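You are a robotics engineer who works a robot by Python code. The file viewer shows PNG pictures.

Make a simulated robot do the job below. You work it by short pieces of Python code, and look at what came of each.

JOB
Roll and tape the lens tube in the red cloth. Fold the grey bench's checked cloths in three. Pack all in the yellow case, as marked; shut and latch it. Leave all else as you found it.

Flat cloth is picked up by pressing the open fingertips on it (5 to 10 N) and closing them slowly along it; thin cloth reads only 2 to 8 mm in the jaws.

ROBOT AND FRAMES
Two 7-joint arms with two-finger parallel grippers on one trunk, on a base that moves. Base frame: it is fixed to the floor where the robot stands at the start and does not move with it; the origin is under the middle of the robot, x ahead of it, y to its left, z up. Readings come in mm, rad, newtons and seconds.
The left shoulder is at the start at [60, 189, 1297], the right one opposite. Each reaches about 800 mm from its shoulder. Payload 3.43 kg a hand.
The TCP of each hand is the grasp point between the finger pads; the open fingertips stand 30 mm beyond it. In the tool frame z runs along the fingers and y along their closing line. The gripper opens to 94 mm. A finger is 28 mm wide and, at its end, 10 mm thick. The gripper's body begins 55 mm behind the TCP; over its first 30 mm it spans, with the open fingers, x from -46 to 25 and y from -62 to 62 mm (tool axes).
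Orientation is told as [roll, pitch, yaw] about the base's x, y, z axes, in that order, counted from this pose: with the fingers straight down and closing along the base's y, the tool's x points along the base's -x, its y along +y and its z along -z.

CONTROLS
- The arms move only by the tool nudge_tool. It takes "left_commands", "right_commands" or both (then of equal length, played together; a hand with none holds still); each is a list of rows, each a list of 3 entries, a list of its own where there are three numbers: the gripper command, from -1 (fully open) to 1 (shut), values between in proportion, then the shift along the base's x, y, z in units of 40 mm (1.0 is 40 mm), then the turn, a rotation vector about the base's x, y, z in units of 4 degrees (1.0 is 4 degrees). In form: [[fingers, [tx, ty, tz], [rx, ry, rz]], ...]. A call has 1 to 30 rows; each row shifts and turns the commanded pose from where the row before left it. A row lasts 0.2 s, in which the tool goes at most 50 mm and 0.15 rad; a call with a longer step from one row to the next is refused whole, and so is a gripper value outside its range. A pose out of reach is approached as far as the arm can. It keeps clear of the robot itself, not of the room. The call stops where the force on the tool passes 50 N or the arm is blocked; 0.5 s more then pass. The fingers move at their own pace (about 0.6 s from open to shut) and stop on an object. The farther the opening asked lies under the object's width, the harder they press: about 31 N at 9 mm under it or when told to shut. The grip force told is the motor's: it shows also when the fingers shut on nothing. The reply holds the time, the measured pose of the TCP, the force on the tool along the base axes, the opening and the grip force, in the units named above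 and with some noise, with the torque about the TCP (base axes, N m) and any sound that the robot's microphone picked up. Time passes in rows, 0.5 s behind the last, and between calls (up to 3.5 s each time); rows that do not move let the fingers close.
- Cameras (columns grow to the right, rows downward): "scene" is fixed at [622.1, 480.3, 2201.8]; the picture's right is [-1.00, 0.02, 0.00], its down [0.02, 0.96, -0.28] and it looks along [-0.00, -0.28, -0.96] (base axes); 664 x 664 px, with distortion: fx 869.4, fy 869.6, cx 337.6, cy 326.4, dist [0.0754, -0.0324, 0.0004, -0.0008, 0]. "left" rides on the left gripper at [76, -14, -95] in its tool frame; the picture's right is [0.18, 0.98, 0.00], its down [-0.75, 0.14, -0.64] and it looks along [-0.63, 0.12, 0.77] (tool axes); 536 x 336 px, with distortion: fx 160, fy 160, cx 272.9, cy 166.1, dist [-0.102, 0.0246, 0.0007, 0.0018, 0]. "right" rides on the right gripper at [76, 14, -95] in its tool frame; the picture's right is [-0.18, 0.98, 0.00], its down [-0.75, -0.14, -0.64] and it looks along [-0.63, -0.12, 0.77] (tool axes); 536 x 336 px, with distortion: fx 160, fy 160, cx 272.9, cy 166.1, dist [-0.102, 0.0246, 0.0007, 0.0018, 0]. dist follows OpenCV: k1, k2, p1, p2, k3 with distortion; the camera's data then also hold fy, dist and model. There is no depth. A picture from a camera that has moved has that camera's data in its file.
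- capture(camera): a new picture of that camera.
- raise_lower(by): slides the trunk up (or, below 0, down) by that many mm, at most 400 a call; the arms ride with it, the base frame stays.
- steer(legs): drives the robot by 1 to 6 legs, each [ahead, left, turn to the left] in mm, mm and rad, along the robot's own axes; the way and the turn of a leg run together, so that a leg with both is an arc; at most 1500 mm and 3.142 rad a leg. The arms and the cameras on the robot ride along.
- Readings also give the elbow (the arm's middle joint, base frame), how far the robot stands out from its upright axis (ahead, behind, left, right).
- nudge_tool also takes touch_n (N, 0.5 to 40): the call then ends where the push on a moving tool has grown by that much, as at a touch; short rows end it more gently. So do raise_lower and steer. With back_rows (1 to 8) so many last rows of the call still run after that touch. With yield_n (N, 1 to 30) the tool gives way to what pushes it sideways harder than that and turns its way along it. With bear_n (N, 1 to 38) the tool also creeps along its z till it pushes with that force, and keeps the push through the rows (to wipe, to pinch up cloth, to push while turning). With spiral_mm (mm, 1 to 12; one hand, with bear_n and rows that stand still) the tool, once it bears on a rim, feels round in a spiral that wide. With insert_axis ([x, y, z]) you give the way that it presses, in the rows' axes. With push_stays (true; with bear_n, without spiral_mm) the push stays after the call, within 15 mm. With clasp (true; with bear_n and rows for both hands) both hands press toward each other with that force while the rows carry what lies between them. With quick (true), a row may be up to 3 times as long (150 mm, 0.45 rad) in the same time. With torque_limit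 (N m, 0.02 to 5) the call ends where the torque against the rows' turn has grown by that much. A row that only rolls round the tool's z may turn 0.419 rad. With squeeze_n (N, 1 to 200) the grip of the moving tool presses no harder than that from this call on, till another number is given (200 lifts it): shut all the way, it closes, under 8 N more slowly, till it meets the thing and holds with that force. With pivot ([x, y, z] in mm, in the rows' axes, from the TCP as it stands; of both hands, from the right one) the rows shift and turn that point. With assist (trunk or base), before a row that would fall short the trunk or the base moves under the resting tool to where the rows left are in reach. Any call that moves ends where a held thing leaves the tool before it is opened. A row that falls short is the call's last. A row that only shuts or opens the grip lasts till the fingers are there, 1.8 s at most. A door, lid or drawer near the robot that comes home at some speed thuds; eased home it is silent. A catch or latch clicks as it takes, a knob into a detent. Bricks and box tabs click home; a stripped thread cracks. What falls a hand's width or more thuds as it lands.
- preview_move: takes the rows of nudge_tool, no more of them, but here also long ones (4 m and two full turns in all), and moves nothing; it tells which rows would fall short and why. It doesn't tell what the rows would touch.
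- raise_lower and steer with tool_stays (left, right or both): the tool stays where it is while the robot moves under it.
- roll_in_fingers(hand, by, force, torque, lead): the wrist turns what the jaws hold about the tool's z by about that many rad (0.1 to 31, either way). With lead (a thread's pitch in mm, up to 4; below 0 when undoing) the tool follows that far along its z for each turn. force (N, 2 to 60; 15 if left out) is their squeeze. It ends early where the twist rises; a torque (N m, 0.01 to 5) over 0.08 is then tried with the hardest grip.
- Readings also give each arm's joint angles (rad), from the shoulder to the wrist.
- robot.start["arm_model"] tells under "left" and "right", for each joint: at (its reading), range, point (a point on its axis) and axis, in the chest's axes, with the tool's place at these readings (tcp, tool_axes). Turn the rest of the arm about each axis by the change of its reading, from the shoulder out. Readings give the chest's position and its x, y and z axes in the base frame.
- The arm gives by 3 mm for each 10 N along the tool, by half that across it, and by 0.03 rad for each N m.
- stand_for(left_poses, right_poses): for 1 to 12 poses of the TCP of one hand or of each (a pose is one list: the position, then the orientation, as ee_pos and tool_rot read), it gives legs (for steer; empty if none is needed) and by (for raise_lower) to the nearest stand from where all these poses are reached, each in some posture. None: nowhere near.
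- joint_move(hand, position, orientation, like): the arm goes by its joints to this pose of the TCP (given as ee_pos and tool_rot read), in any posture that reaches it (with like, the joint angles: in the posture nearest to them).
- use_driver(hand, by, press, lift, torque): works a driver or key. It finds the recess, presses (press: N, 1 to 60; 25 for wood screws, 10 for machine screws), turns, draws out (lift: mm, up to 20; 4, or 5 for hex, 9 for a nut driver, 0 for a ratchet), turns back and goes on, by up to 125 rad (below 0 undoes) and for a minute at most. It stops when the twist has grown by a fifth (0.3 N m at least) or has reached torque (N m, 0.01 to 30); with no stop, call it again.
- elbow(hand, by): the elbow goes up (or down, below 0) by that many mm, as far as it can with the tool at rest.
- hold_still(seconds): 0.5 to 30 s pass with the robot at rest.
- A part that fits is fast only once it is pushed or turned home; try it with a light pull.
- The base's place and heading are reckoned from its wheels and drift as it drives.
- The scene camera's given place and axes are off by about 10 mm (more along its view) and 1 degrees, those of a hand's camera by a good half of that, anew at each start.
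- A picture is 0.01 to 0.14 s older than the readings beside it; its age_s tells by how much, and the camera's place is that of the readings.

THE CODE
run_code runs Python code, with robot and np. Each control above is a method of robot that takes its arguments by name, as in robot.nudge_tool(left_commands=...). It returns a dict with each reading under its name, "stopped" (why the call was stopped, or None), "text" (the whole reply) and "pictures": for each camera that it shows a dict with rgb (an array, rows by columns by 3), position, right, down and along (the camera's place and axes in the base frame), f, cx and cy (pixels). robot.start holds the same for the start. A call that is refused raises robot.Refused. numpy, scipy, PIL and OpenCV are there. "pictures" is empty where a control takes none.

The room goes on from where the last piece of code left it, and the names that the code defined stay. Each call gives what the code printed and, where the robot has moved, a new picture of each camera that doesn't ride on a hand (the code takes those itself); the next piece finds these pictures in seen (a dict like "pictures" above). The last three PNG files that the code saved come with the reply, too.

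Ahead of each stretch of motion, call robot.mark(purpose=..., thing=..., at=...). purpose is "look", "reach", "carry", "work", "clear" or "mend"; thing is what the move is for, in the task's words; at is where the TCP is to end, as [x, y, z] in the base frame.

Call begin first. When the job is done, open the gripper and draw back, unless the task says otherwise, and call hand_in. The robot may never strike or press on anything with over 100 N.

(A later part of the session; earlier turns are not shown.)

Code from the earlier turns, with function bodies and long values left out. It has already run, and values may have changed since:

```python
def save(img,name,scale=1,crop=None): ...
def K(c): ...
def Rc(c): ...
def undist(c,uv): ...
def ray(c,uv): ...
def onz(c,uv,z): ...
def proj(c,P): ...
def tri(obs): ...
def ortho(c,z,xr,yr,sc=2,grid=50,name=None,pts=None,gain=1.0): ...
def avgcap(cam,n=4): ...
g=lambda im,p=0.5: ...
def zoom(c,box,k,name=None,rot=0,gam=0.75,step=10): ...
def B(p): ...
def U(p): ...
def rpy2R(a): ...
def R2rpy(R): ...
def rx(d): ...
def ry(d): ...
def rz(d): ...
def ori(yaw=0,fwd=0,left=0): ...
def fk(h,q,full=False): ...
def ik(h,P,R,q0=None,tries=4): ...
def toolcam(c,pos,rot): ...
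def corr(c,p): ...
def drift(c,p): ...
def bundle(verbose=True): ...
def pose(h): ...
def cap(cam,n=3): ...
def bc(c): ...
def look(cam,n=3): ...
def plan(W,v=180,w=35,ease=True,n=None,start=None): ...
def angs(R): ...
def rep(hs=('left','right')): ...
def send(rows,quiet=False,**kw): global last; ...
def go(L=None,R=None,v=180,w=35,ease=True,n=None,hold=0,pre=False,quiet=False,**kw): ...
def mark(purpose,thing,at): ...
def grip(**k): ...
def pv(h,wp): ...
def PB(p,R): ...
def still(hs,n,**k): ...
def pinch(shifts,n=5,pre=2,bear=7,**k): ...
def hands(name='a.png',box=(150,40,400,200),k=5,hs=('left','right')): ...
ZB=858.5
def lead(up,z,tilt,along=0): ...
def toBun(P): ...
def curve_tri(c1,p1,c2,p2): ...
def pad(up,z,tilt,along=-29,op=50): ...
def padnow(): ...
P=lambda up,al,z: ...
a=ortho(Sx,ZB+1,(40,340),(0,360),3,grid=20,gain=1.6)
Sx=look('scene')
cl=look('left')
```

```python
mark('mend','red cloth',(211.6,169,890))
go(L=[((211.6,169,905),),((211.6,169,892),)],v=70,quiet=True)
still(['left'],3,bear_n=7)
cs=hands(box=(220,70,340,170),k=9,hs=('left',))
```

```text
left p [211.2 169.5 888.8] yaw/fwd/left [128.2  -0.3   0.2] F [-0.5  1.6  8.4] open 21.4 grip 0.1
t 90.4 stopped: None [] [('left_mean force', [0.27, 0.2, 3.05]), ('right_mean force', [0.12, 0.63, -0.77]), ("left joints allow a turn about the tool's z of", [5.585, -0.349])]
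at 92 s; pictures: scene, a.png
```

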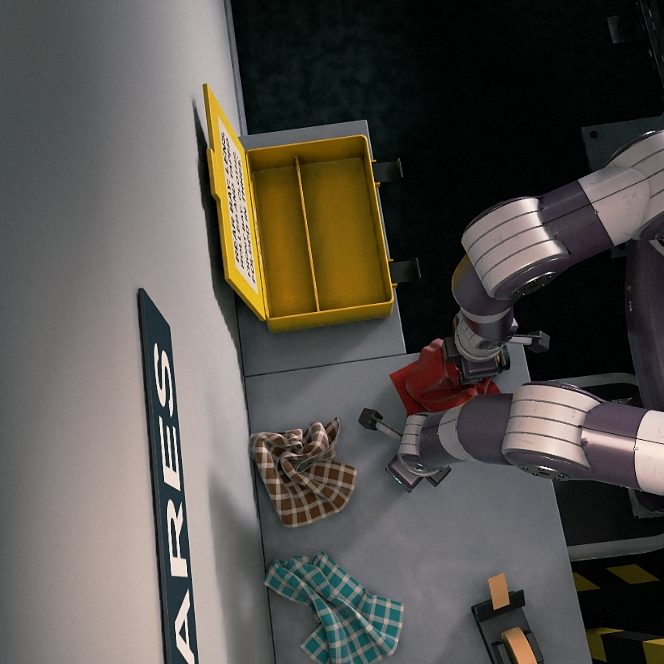

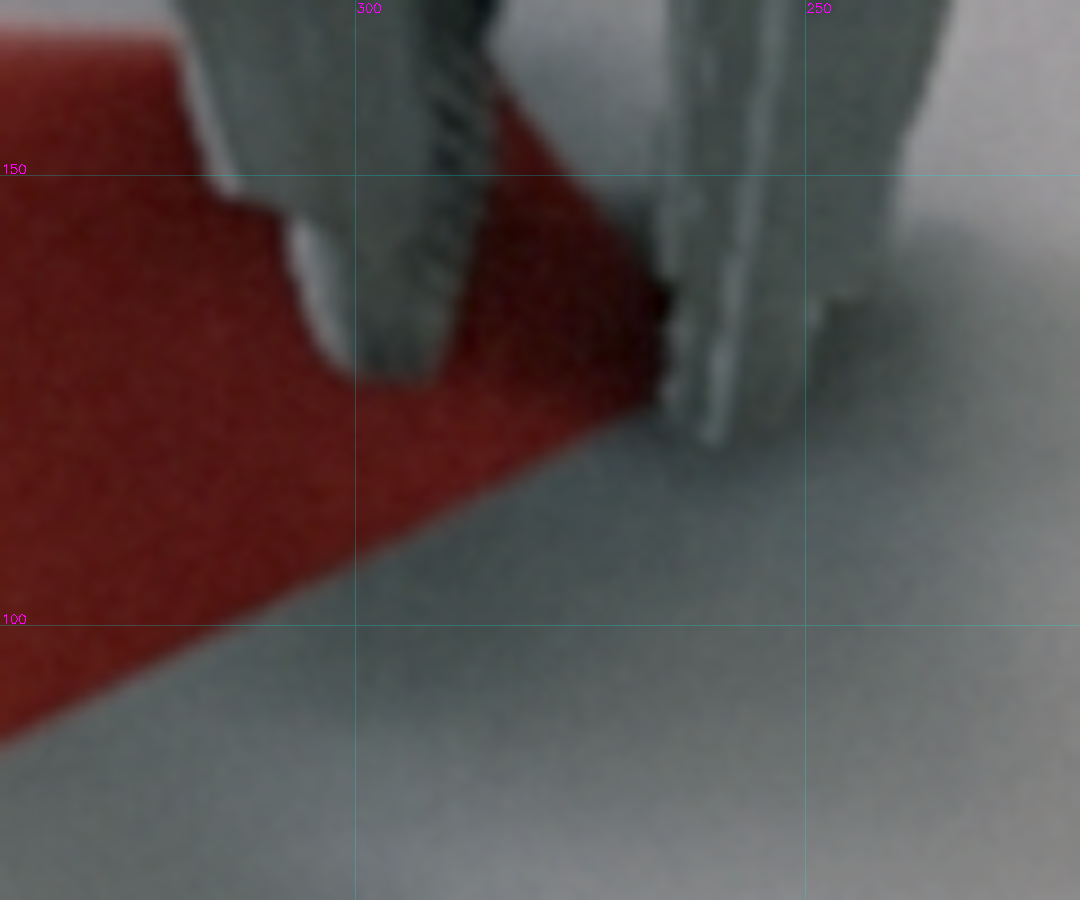

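```python
pinch({'left':(0,0,0)},n=4,pre=1)
cs=hands(box=(220,70,340,170),k=9,hs=('left',))
```

```text
left p [212.1 169.3 889. ] yaw/fwd/left [127.9  -0.   -0.2] F [-1.5 -1.3  8.2] open 1.6 grip 31.4
t 96.3 stopped: None [] [('left_mean force', [-0.73, -0.59, 7.21]), ('right_mean force', [0.17, 0.96, -0.42]), ("left joints allow a turn about the tool's z of", [5.585, -0.349])]
at 98 s; pictures: scene, a.png
```

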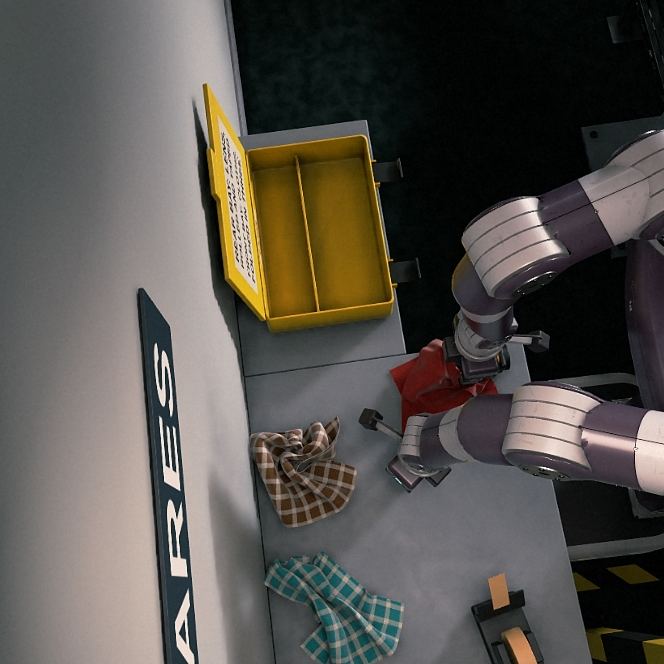

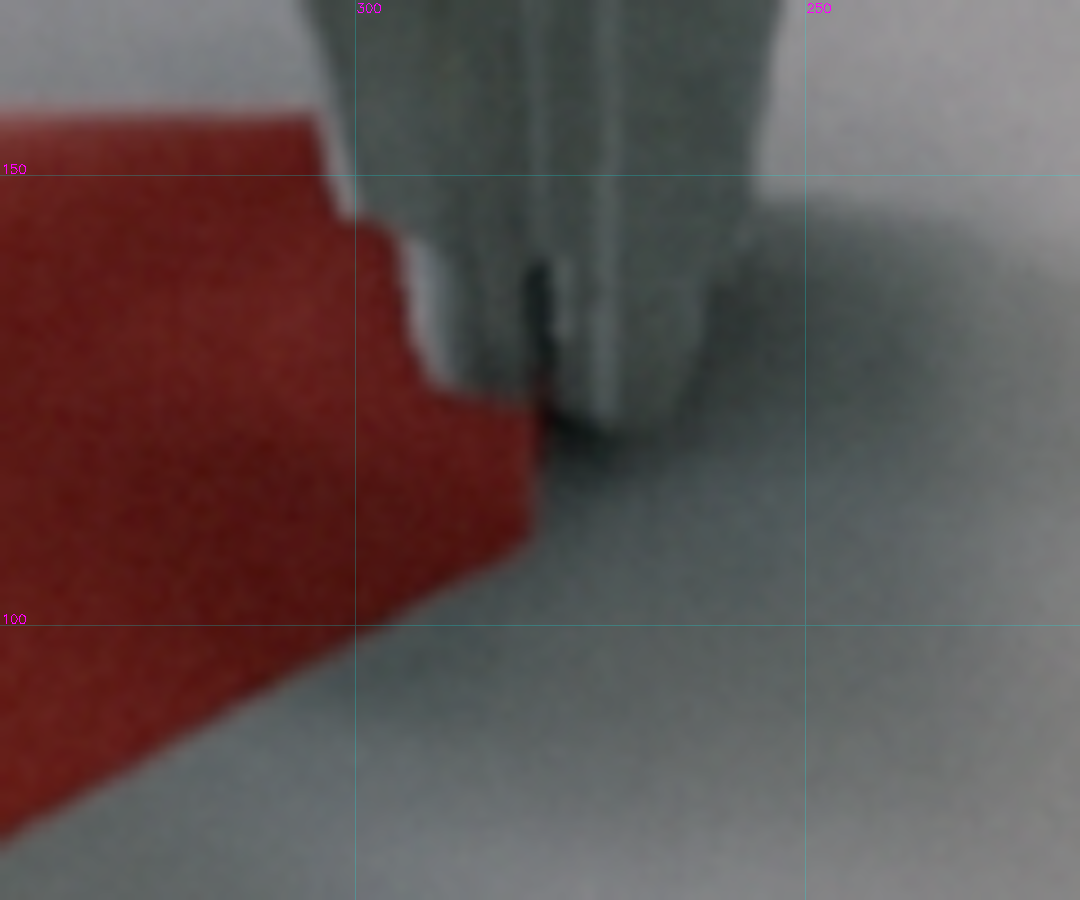

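```python
mark('mend','red cloth',(250,335,950))
grip(right=52,squeeze_n=200,quiet=True)
go(L=[((215,180,935),ori(105)),((228,220,975),ori(40)),((243,280,975),ori(-30)),((250,335,950),ori(-90))],v=100,w=42)
Sx=look('scene'); ortho(Sx,ZB+1,(20,340),(-30,380),3,grid=20,gain=1.6,name='b.png');
cs=hands(box=(100,0,500,200),k=3)
```

```text
left p [249.4 335.5 947.3] yaw/fwd/left [-89.8  -0.2  -0.2] F [ 0.2 -0.4  0.7] open 1.6 grip 31.0
t 104.9 stopped: None [] [("left joints allow a turn about the tool's z of", [1.396, -4.538])]
at 105 s; pictures: scene, b.png, a.png
```

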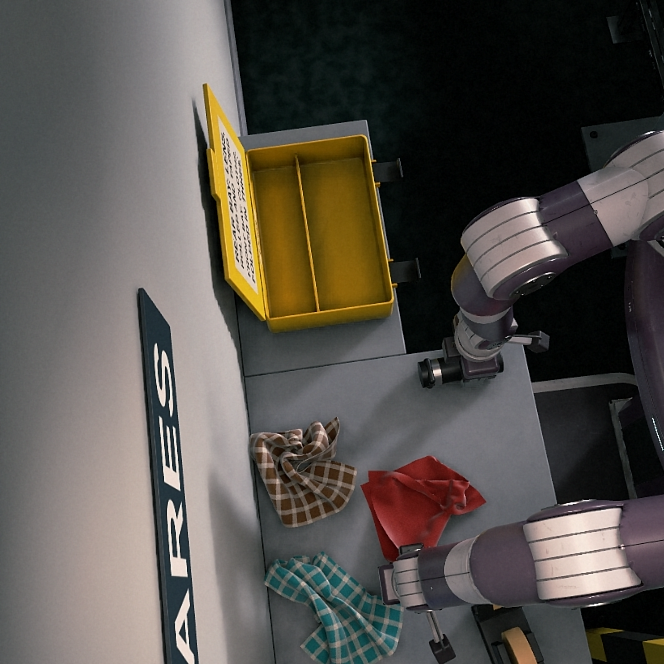

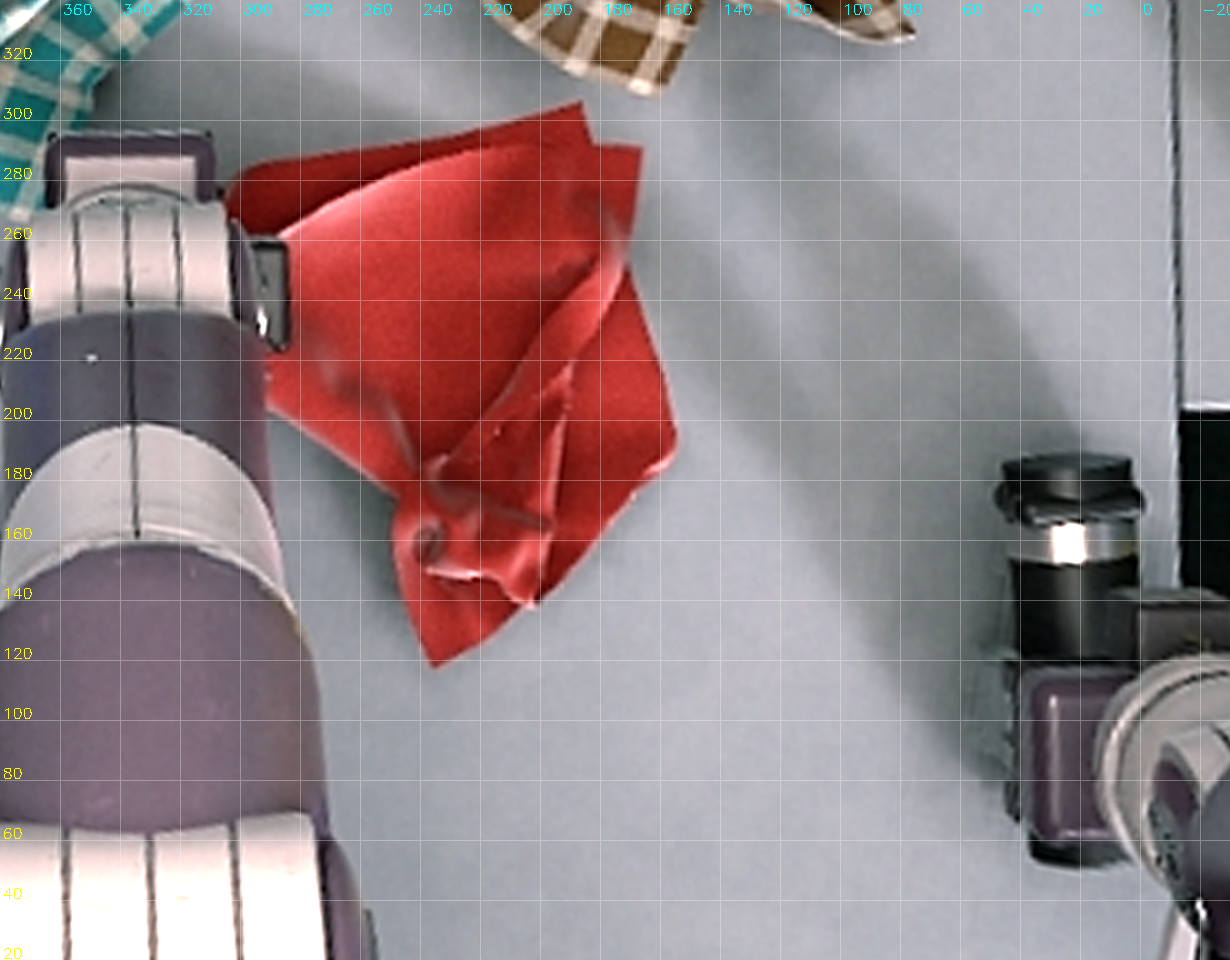

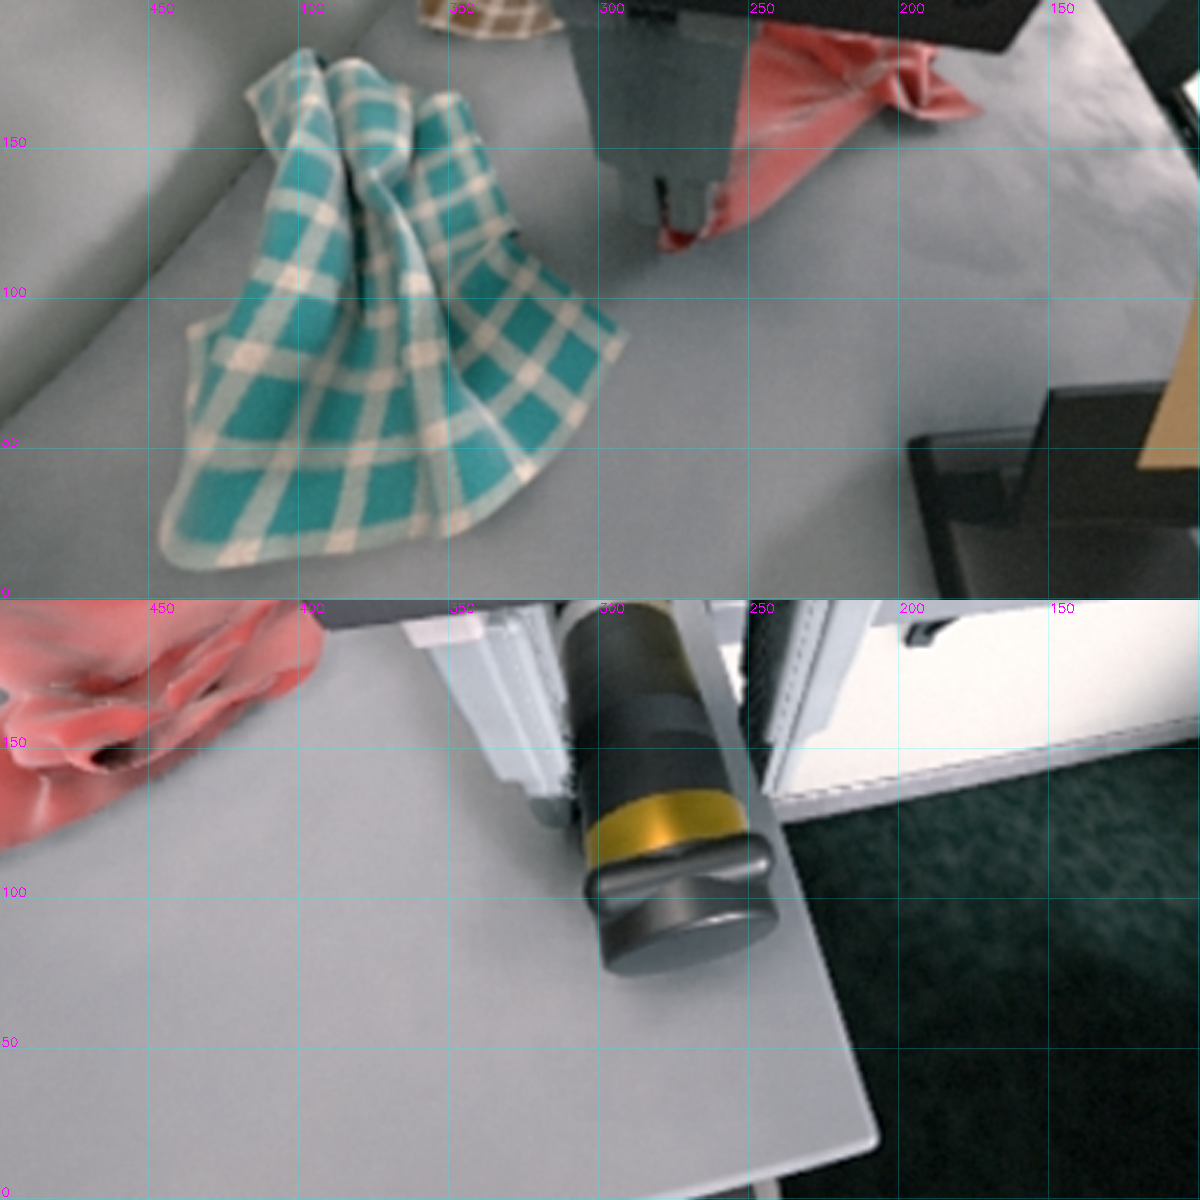

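```python
Lw=[((245,300,1020),),((225,265,1130),),((210,250,1260),)]
Rw=[((112,20,965),ori(0),56),((150,30,1010),ori(40,0,25),50),((205,70,1030),ori(90,0,75),46)]
go(L=Lw,R=Rw,v=140,w=42,pre=True)
```

```text
19 rows: every row is in reach
at 105 s; pictures: scene
```

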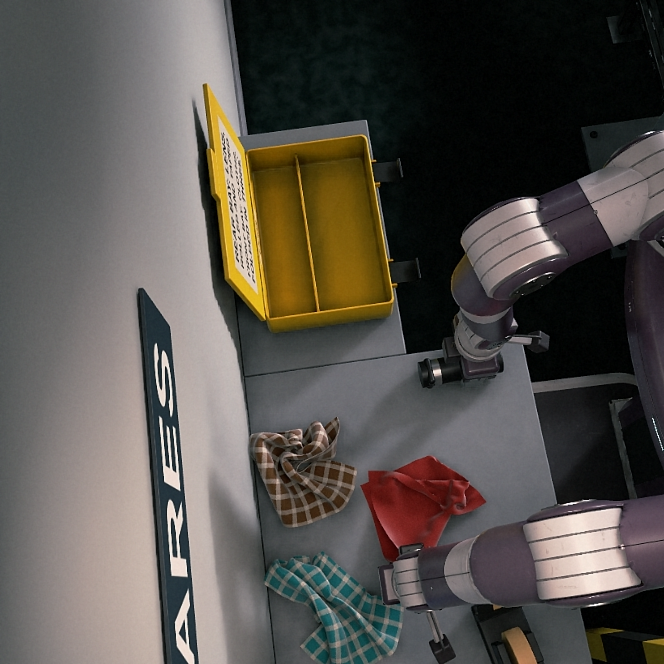

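```python
mark('mend','red cloth',(205,70,1030))
go(L=Lw,R=Rw,v=140,w=42)
cr=look('right'); cl=look('left'); Sx=look('scene')
save(np.rot90(g(cr['rgb'],.8),0).copy(),'a.png',2.6); save(np.rot90(g(cl['rgb'],.8),2).copy(),'b.png',2)
```

```text
left p [ 209.9  249.3 1259. ] yaw/fwd/left [-89.8  -0.3  -0.1] F [ 0.4 -0.1  0.3] open 1.6 grip 31.3
right p [ 204.6   69.7 1029.6] yaw/fwd/left [90.   0.1 75.3] F [-0.6 -0.6  0.9] open 46.6 grip 0.1
t 109.4 stopped: None [] [("right joints allow a turn about the tool's z of", [2.793, -3.142]), ("left joints allow a turn about the tool's z of", [1.571, -4.363])]
at 113 s; pictures: scene, a.png, b.png
```

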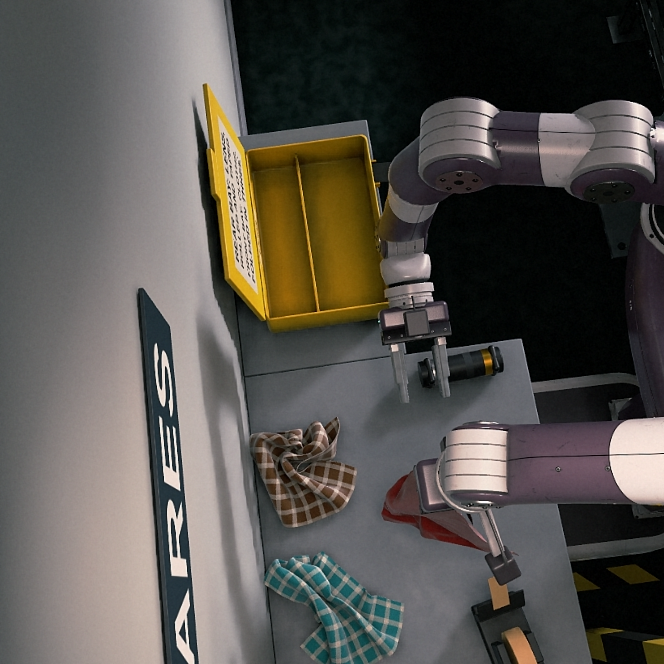

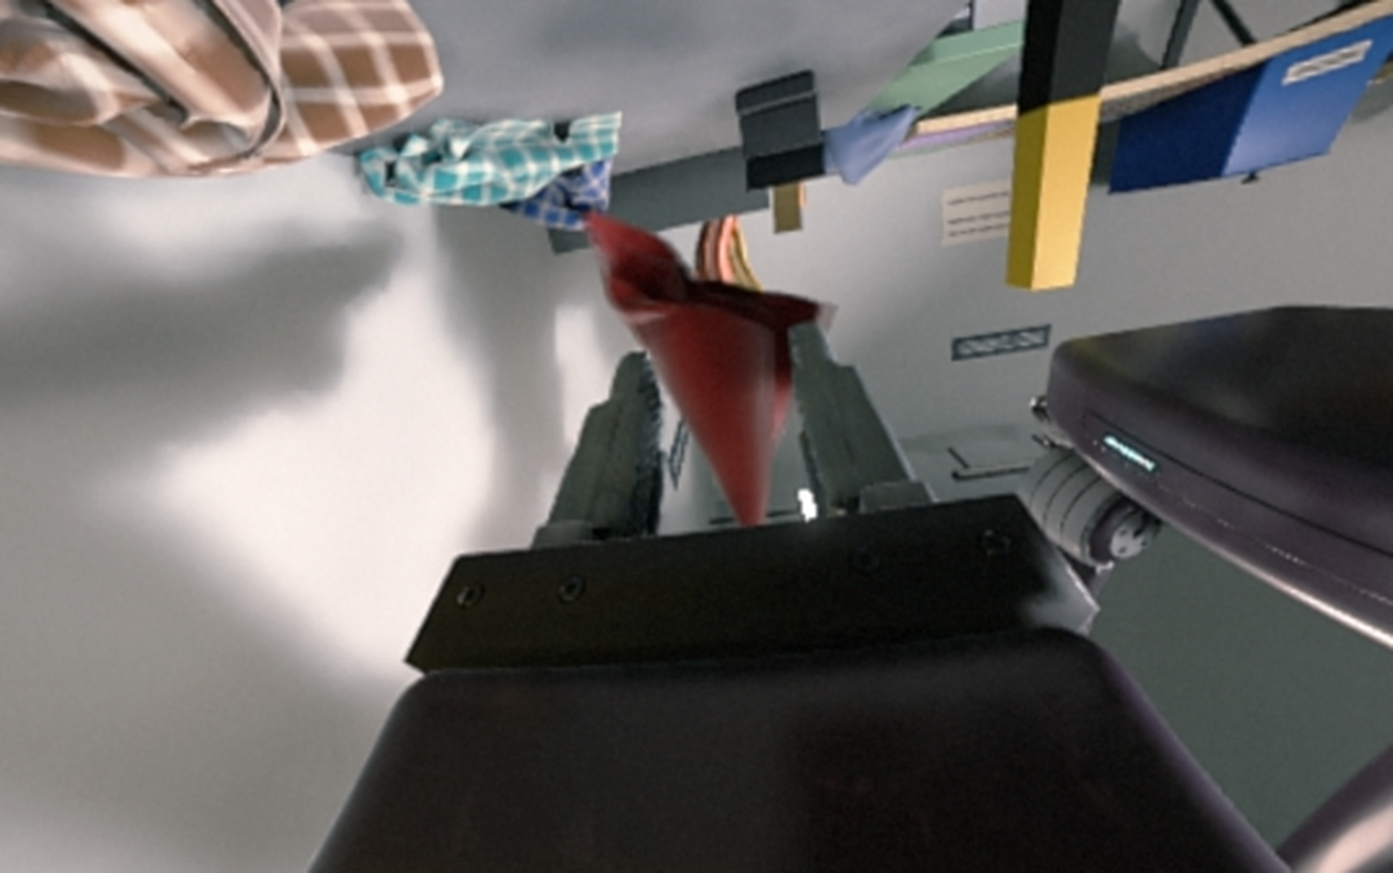

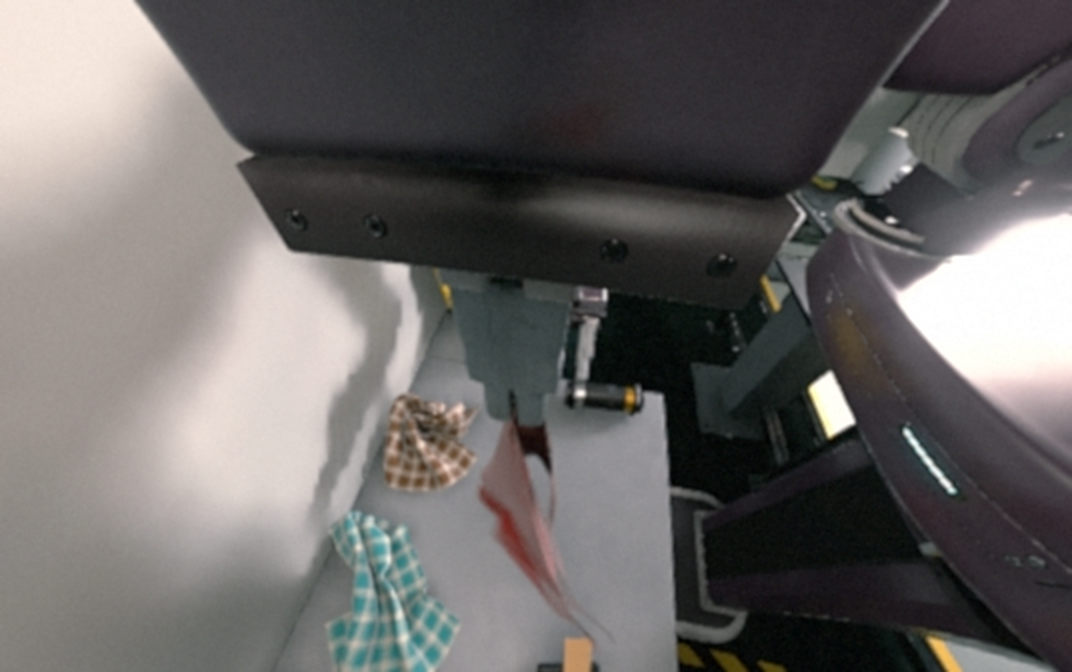

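```python
last=robot.hold_still(seconds=2.0)
cr=look('right',2); cl=look('left',2); Sx=look('scene',2)
zoom(cr,(200,60,350,220),7,'a.png',rot=2,step=10,gam=0.55); zoom(cl,(200,0,330,140),7,'b.png',rot=2,step=10,gam=0.7); zoom(Sx,(370,430,520,580),7,'c.png',step=10,gam=0.7);
```

```text
at 116 s; pictures: scene, a.png, b.png, c.png
```

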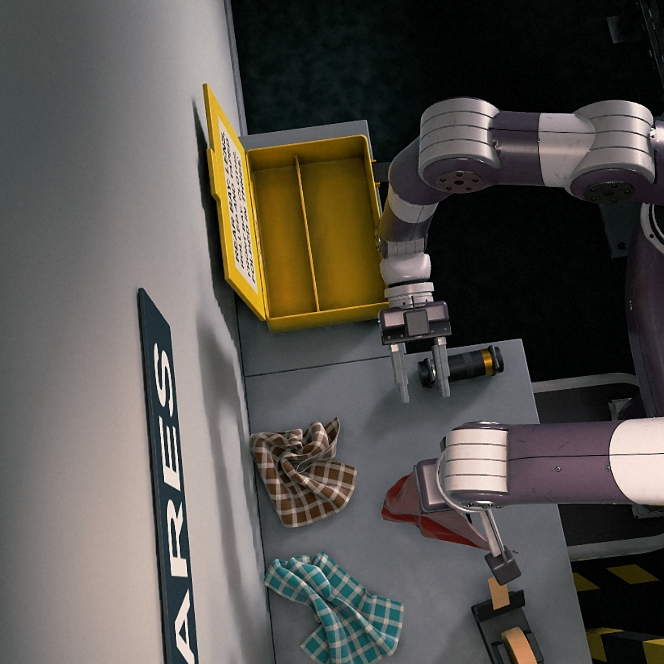

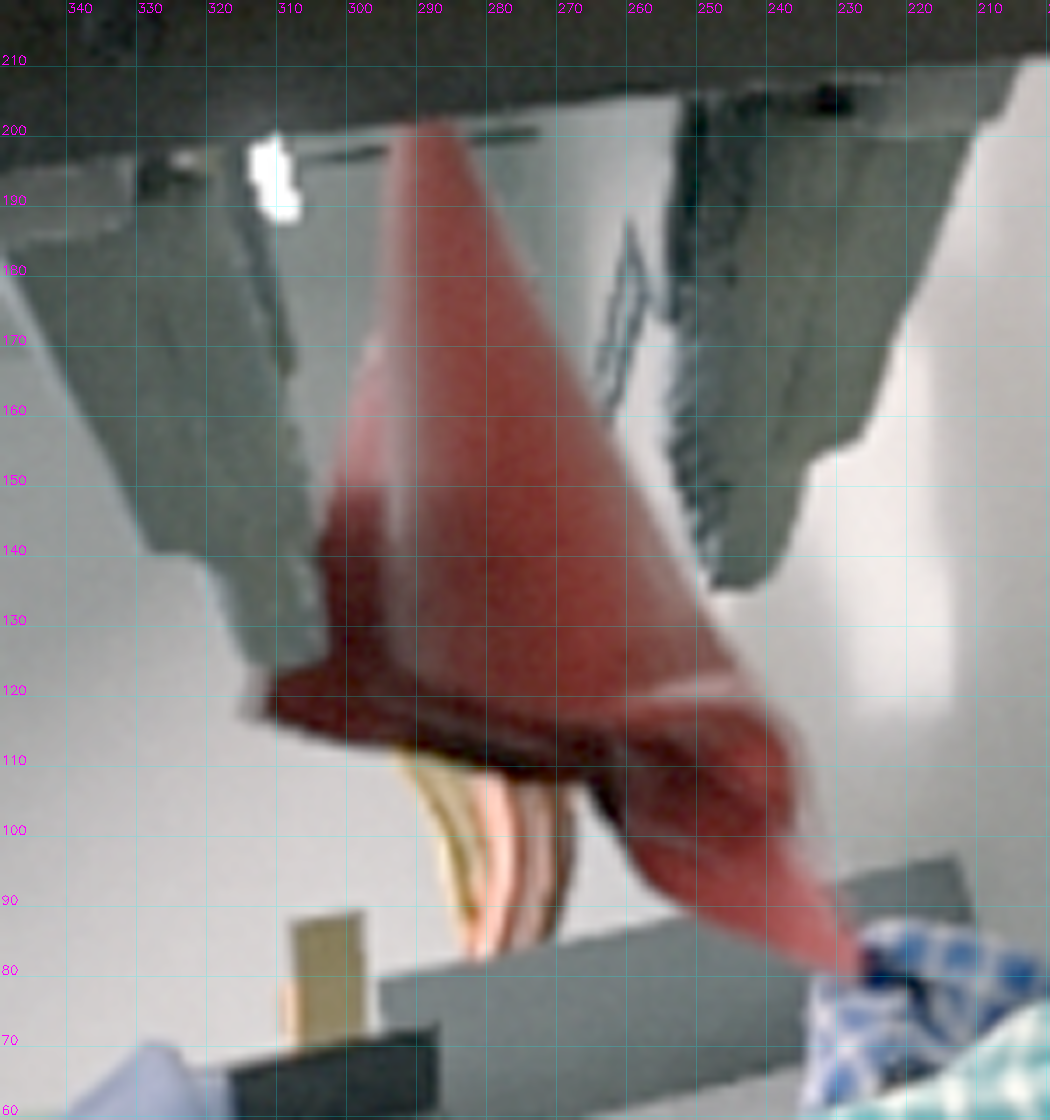

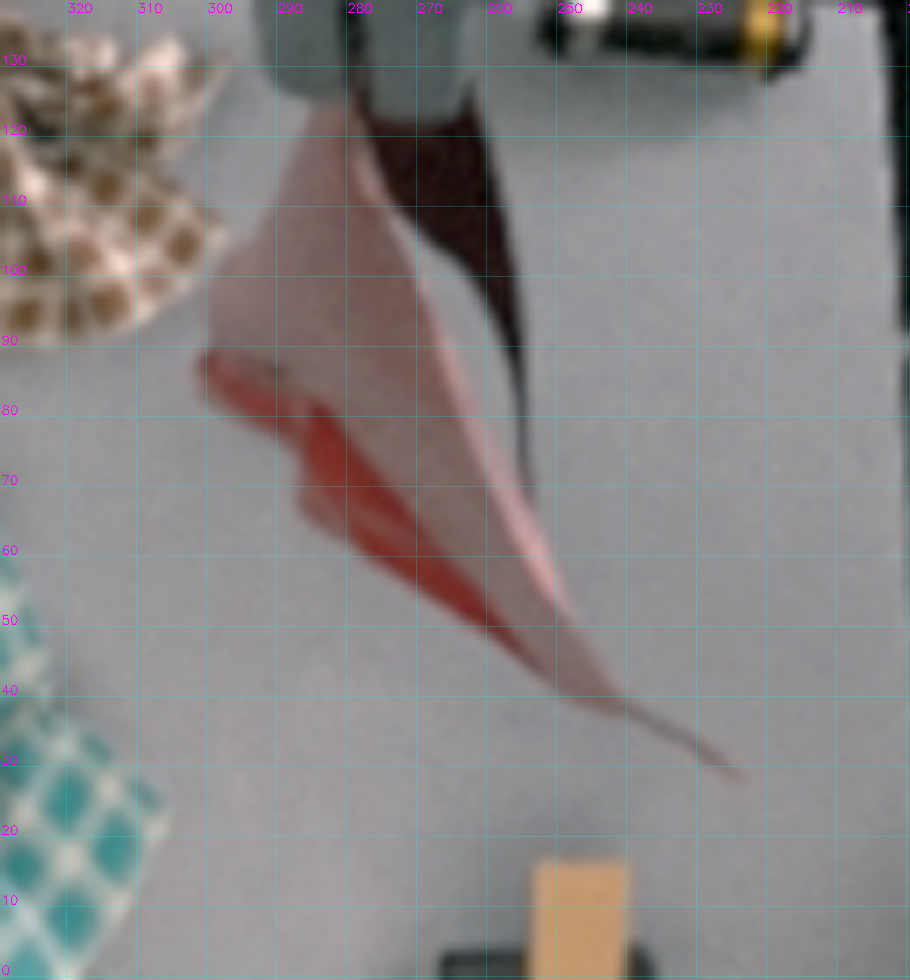

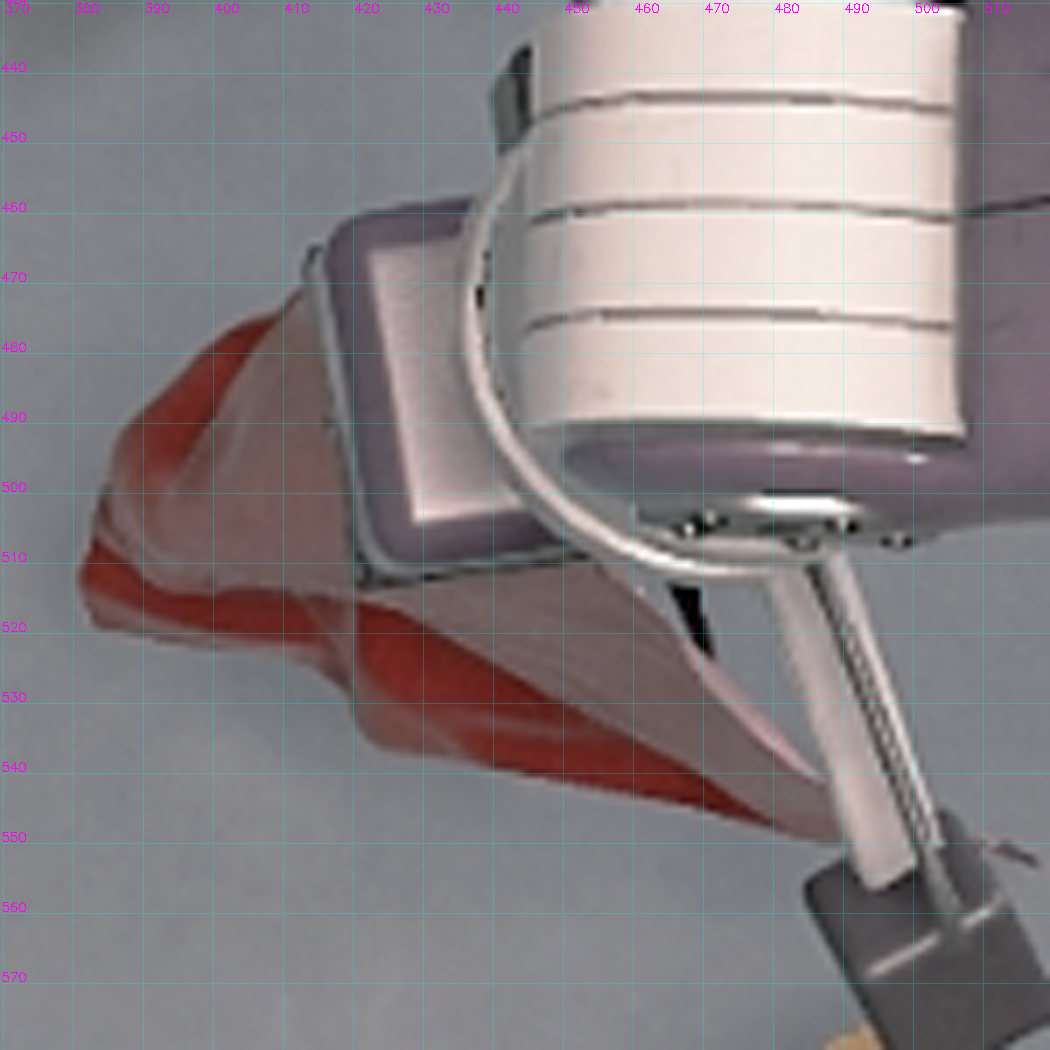

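```python
G=np.array([210,249.3,1236])
for nm,ob in [('out',[(Sx,(518,553)),(cl,(223,28)),(cr,(315,118))]),('low',[(Sx,(381,512)),(cl,(301,87)),(cr,(227,80))]),('mid',[(Sx,(422,536)),(cl,(287,68)),(cr,(258,94))])]:
    P,e=tri(ob); print(nm,P,e,np.linalg.norm(P-G).round(0))
    P,e=tri(ob[1:]); print('   hands',P,e,np.linalg.norm(P-G).round(0))
cr=look('right',6)
zoom(cr,(215,70,325,140),13,'a.png',rot=2,step=50,gam=0.45);
```

```text
out [ 122.7  319.7 1046.1] [4.4, 6.5, 10.8] 221.0
   hands [ 125.   319.3 1045.7] [8.6, 8.6] 220.0
low [280.4 237.9 946.7] [2.8, 1.7, 1.3] 298.0
   hands [278.8 237.3 947.2] [0.1, 0.1] 297.0
mid [235.  276.5 976.5] [4.2, 3.6, 4.7] 262.0
   hands [236.  273.1 976. ] [3.2, 3.2] 262.0
at 116 s; pictures: a.png
```

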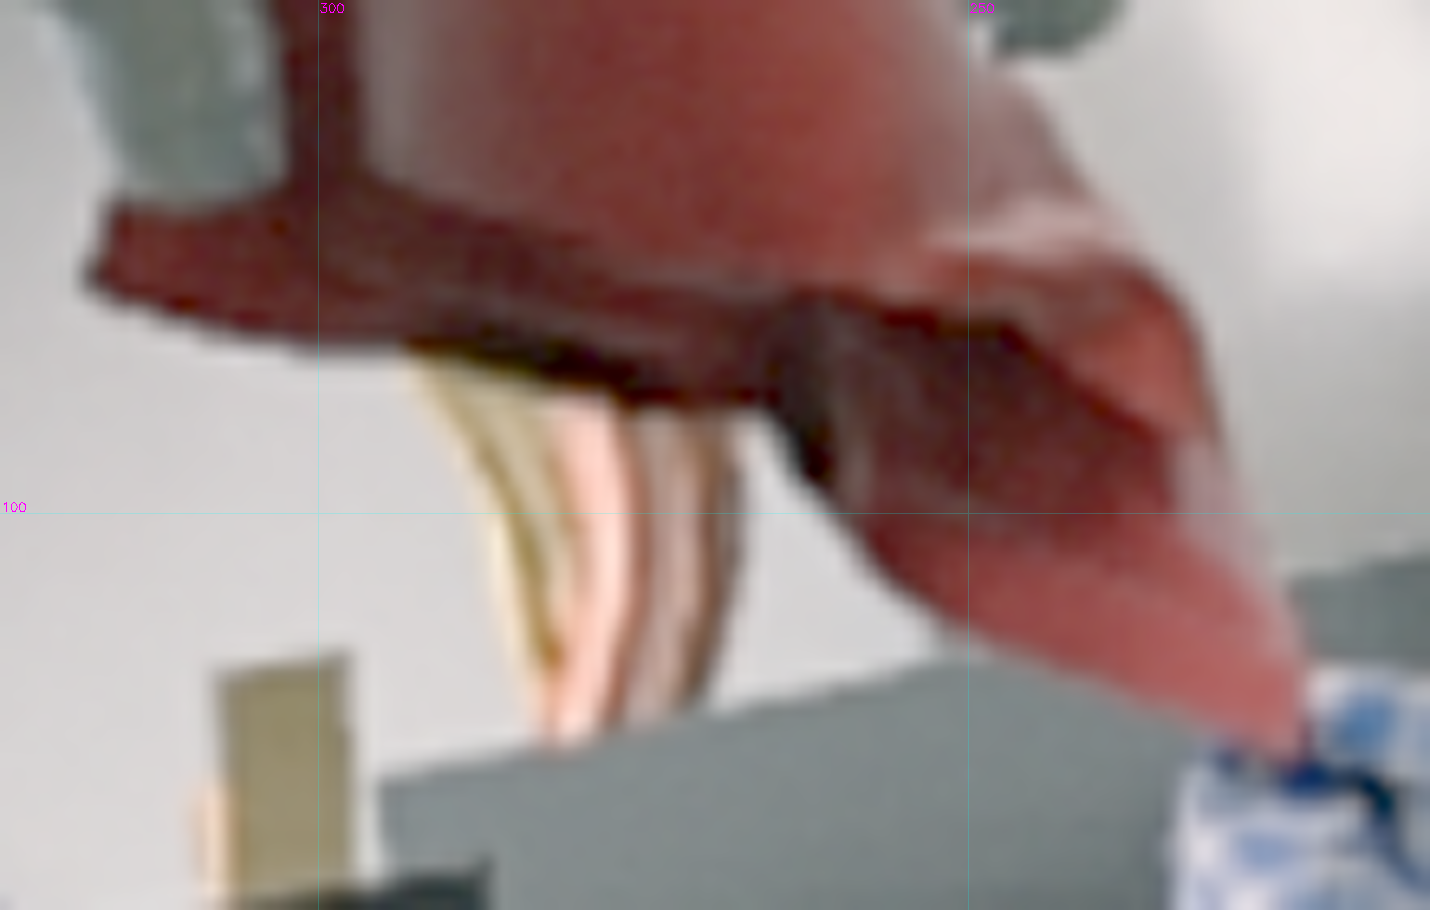

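```python
mark('mend','red cloth',(215,265,1260))
go(L=[((215,265,1260),ori(25))],w=38,hold=6)
cr=look('right',3); cl=look('left',3); Sx=look('scene',3)
zoom(cr,(200,50,370,220),6,'a.png',rot=2,step=10,gam=0.55); zoom(cl,(190,0,330,140),7,'b.png',rot=2,step=10,gam=0.7); zoom(Sx,(360,390,520,580),6,'c.png',step=10,gam=0.7);
```

```text
left p [ 214.5  264.5 1260.7] yaw/fwd/left [24.8 -0.   0.3] F [ 0.6 -0.3  0.6] open 1.6 grip 31.7
t 121.3 stopped: None [] [('left_mean force', [0.69, 0.05, 0.42]), ('right_mean force', [-0.43, -0.55, 0.73]), ("left joints allow a turn about the tool's z of", [3.491, -2.269])]
at 125 s; pictures: scene, a.png, b.png, c.png
```

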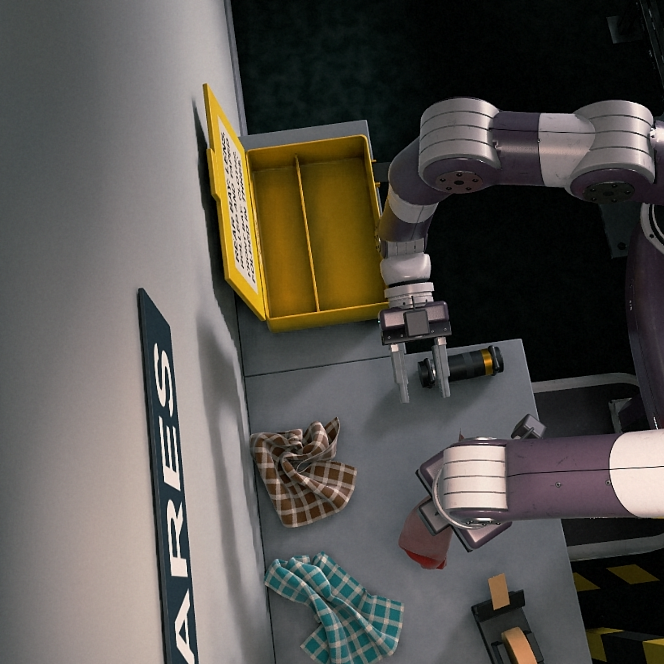

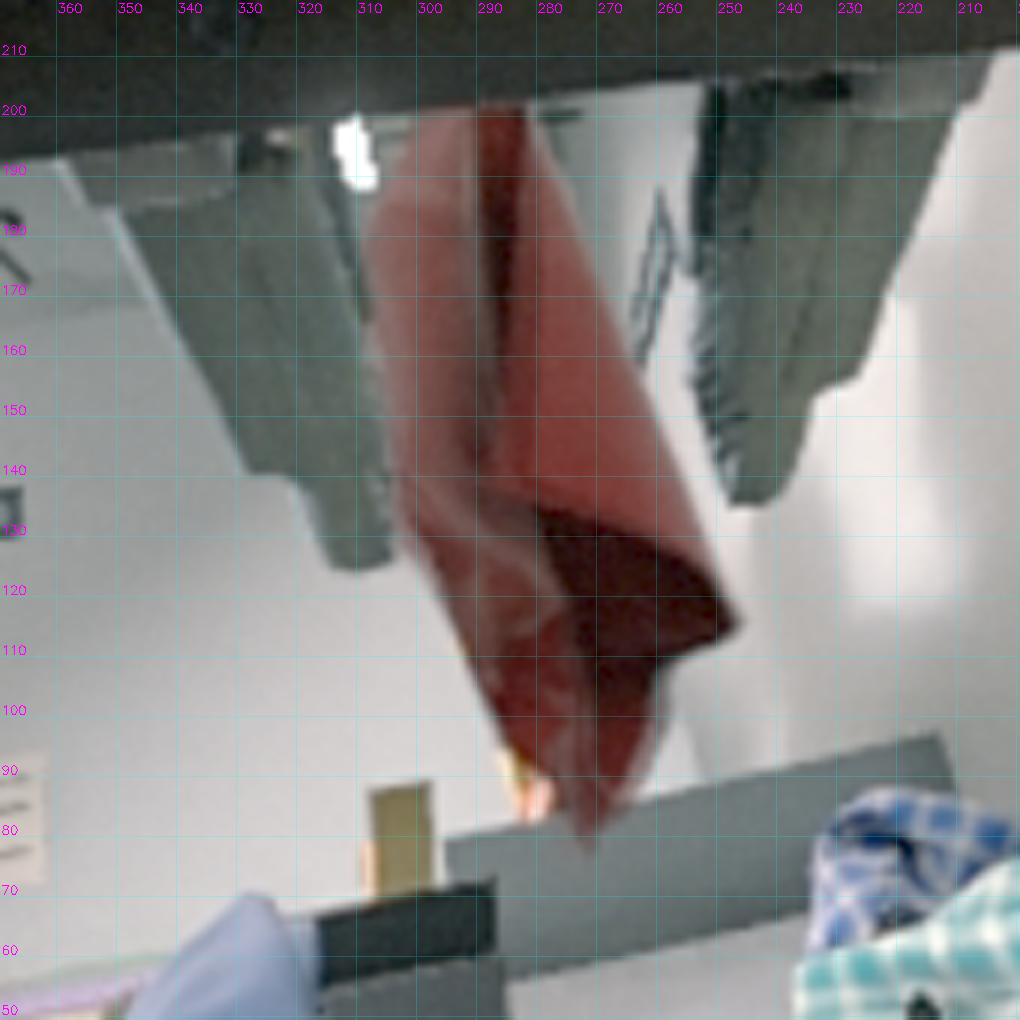

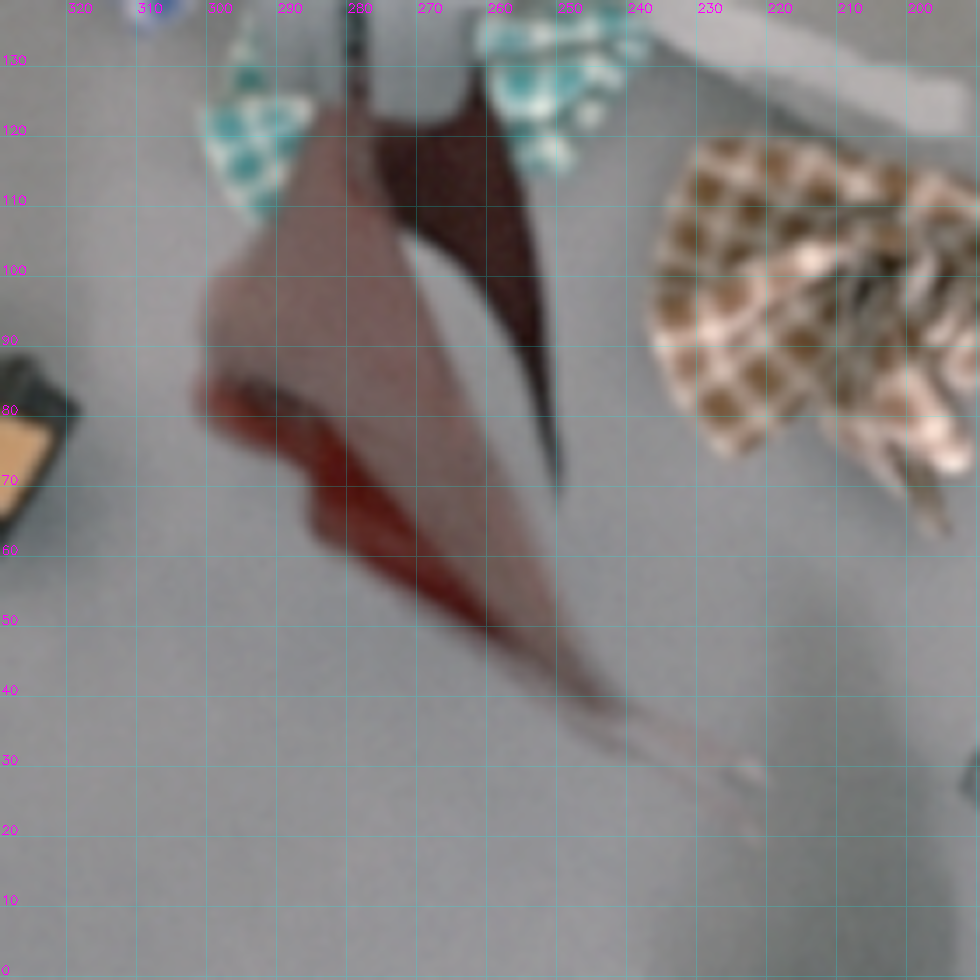

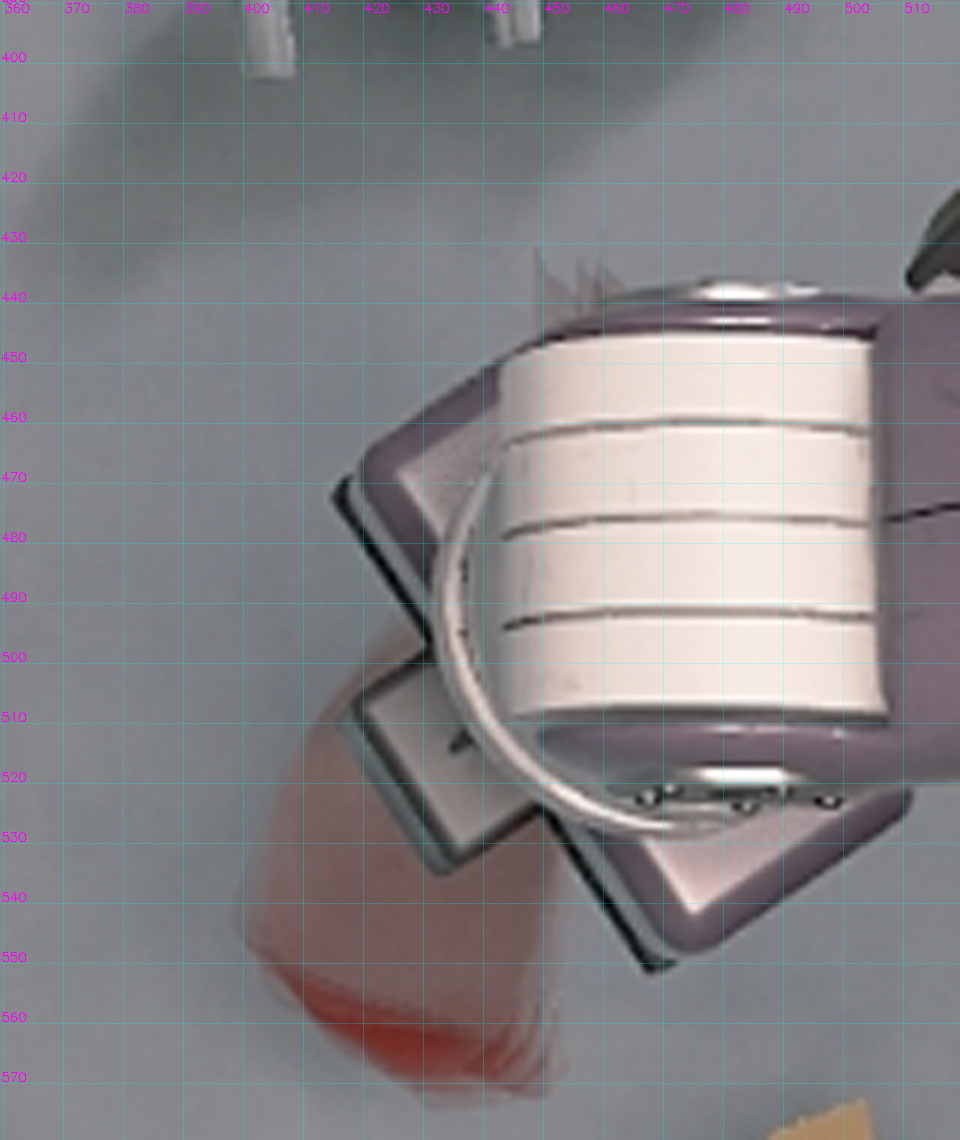

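```python
cr=look('right',4); cl=look('left',3); Sx=look('scene',3)
zoom(cr,(230,70,330,210),9,'a.png',rot=2,step=10,gam=0.6); zoom(cl,(200,0,310,130),8,'b.png',rot=2,step=10,gam=0.8); zoom(Sx,(420,410,500,470),10,'c.png',step=10,gam=0.8);
```

```text
at 125 s; pictures: a.png, b.png, c.png
```

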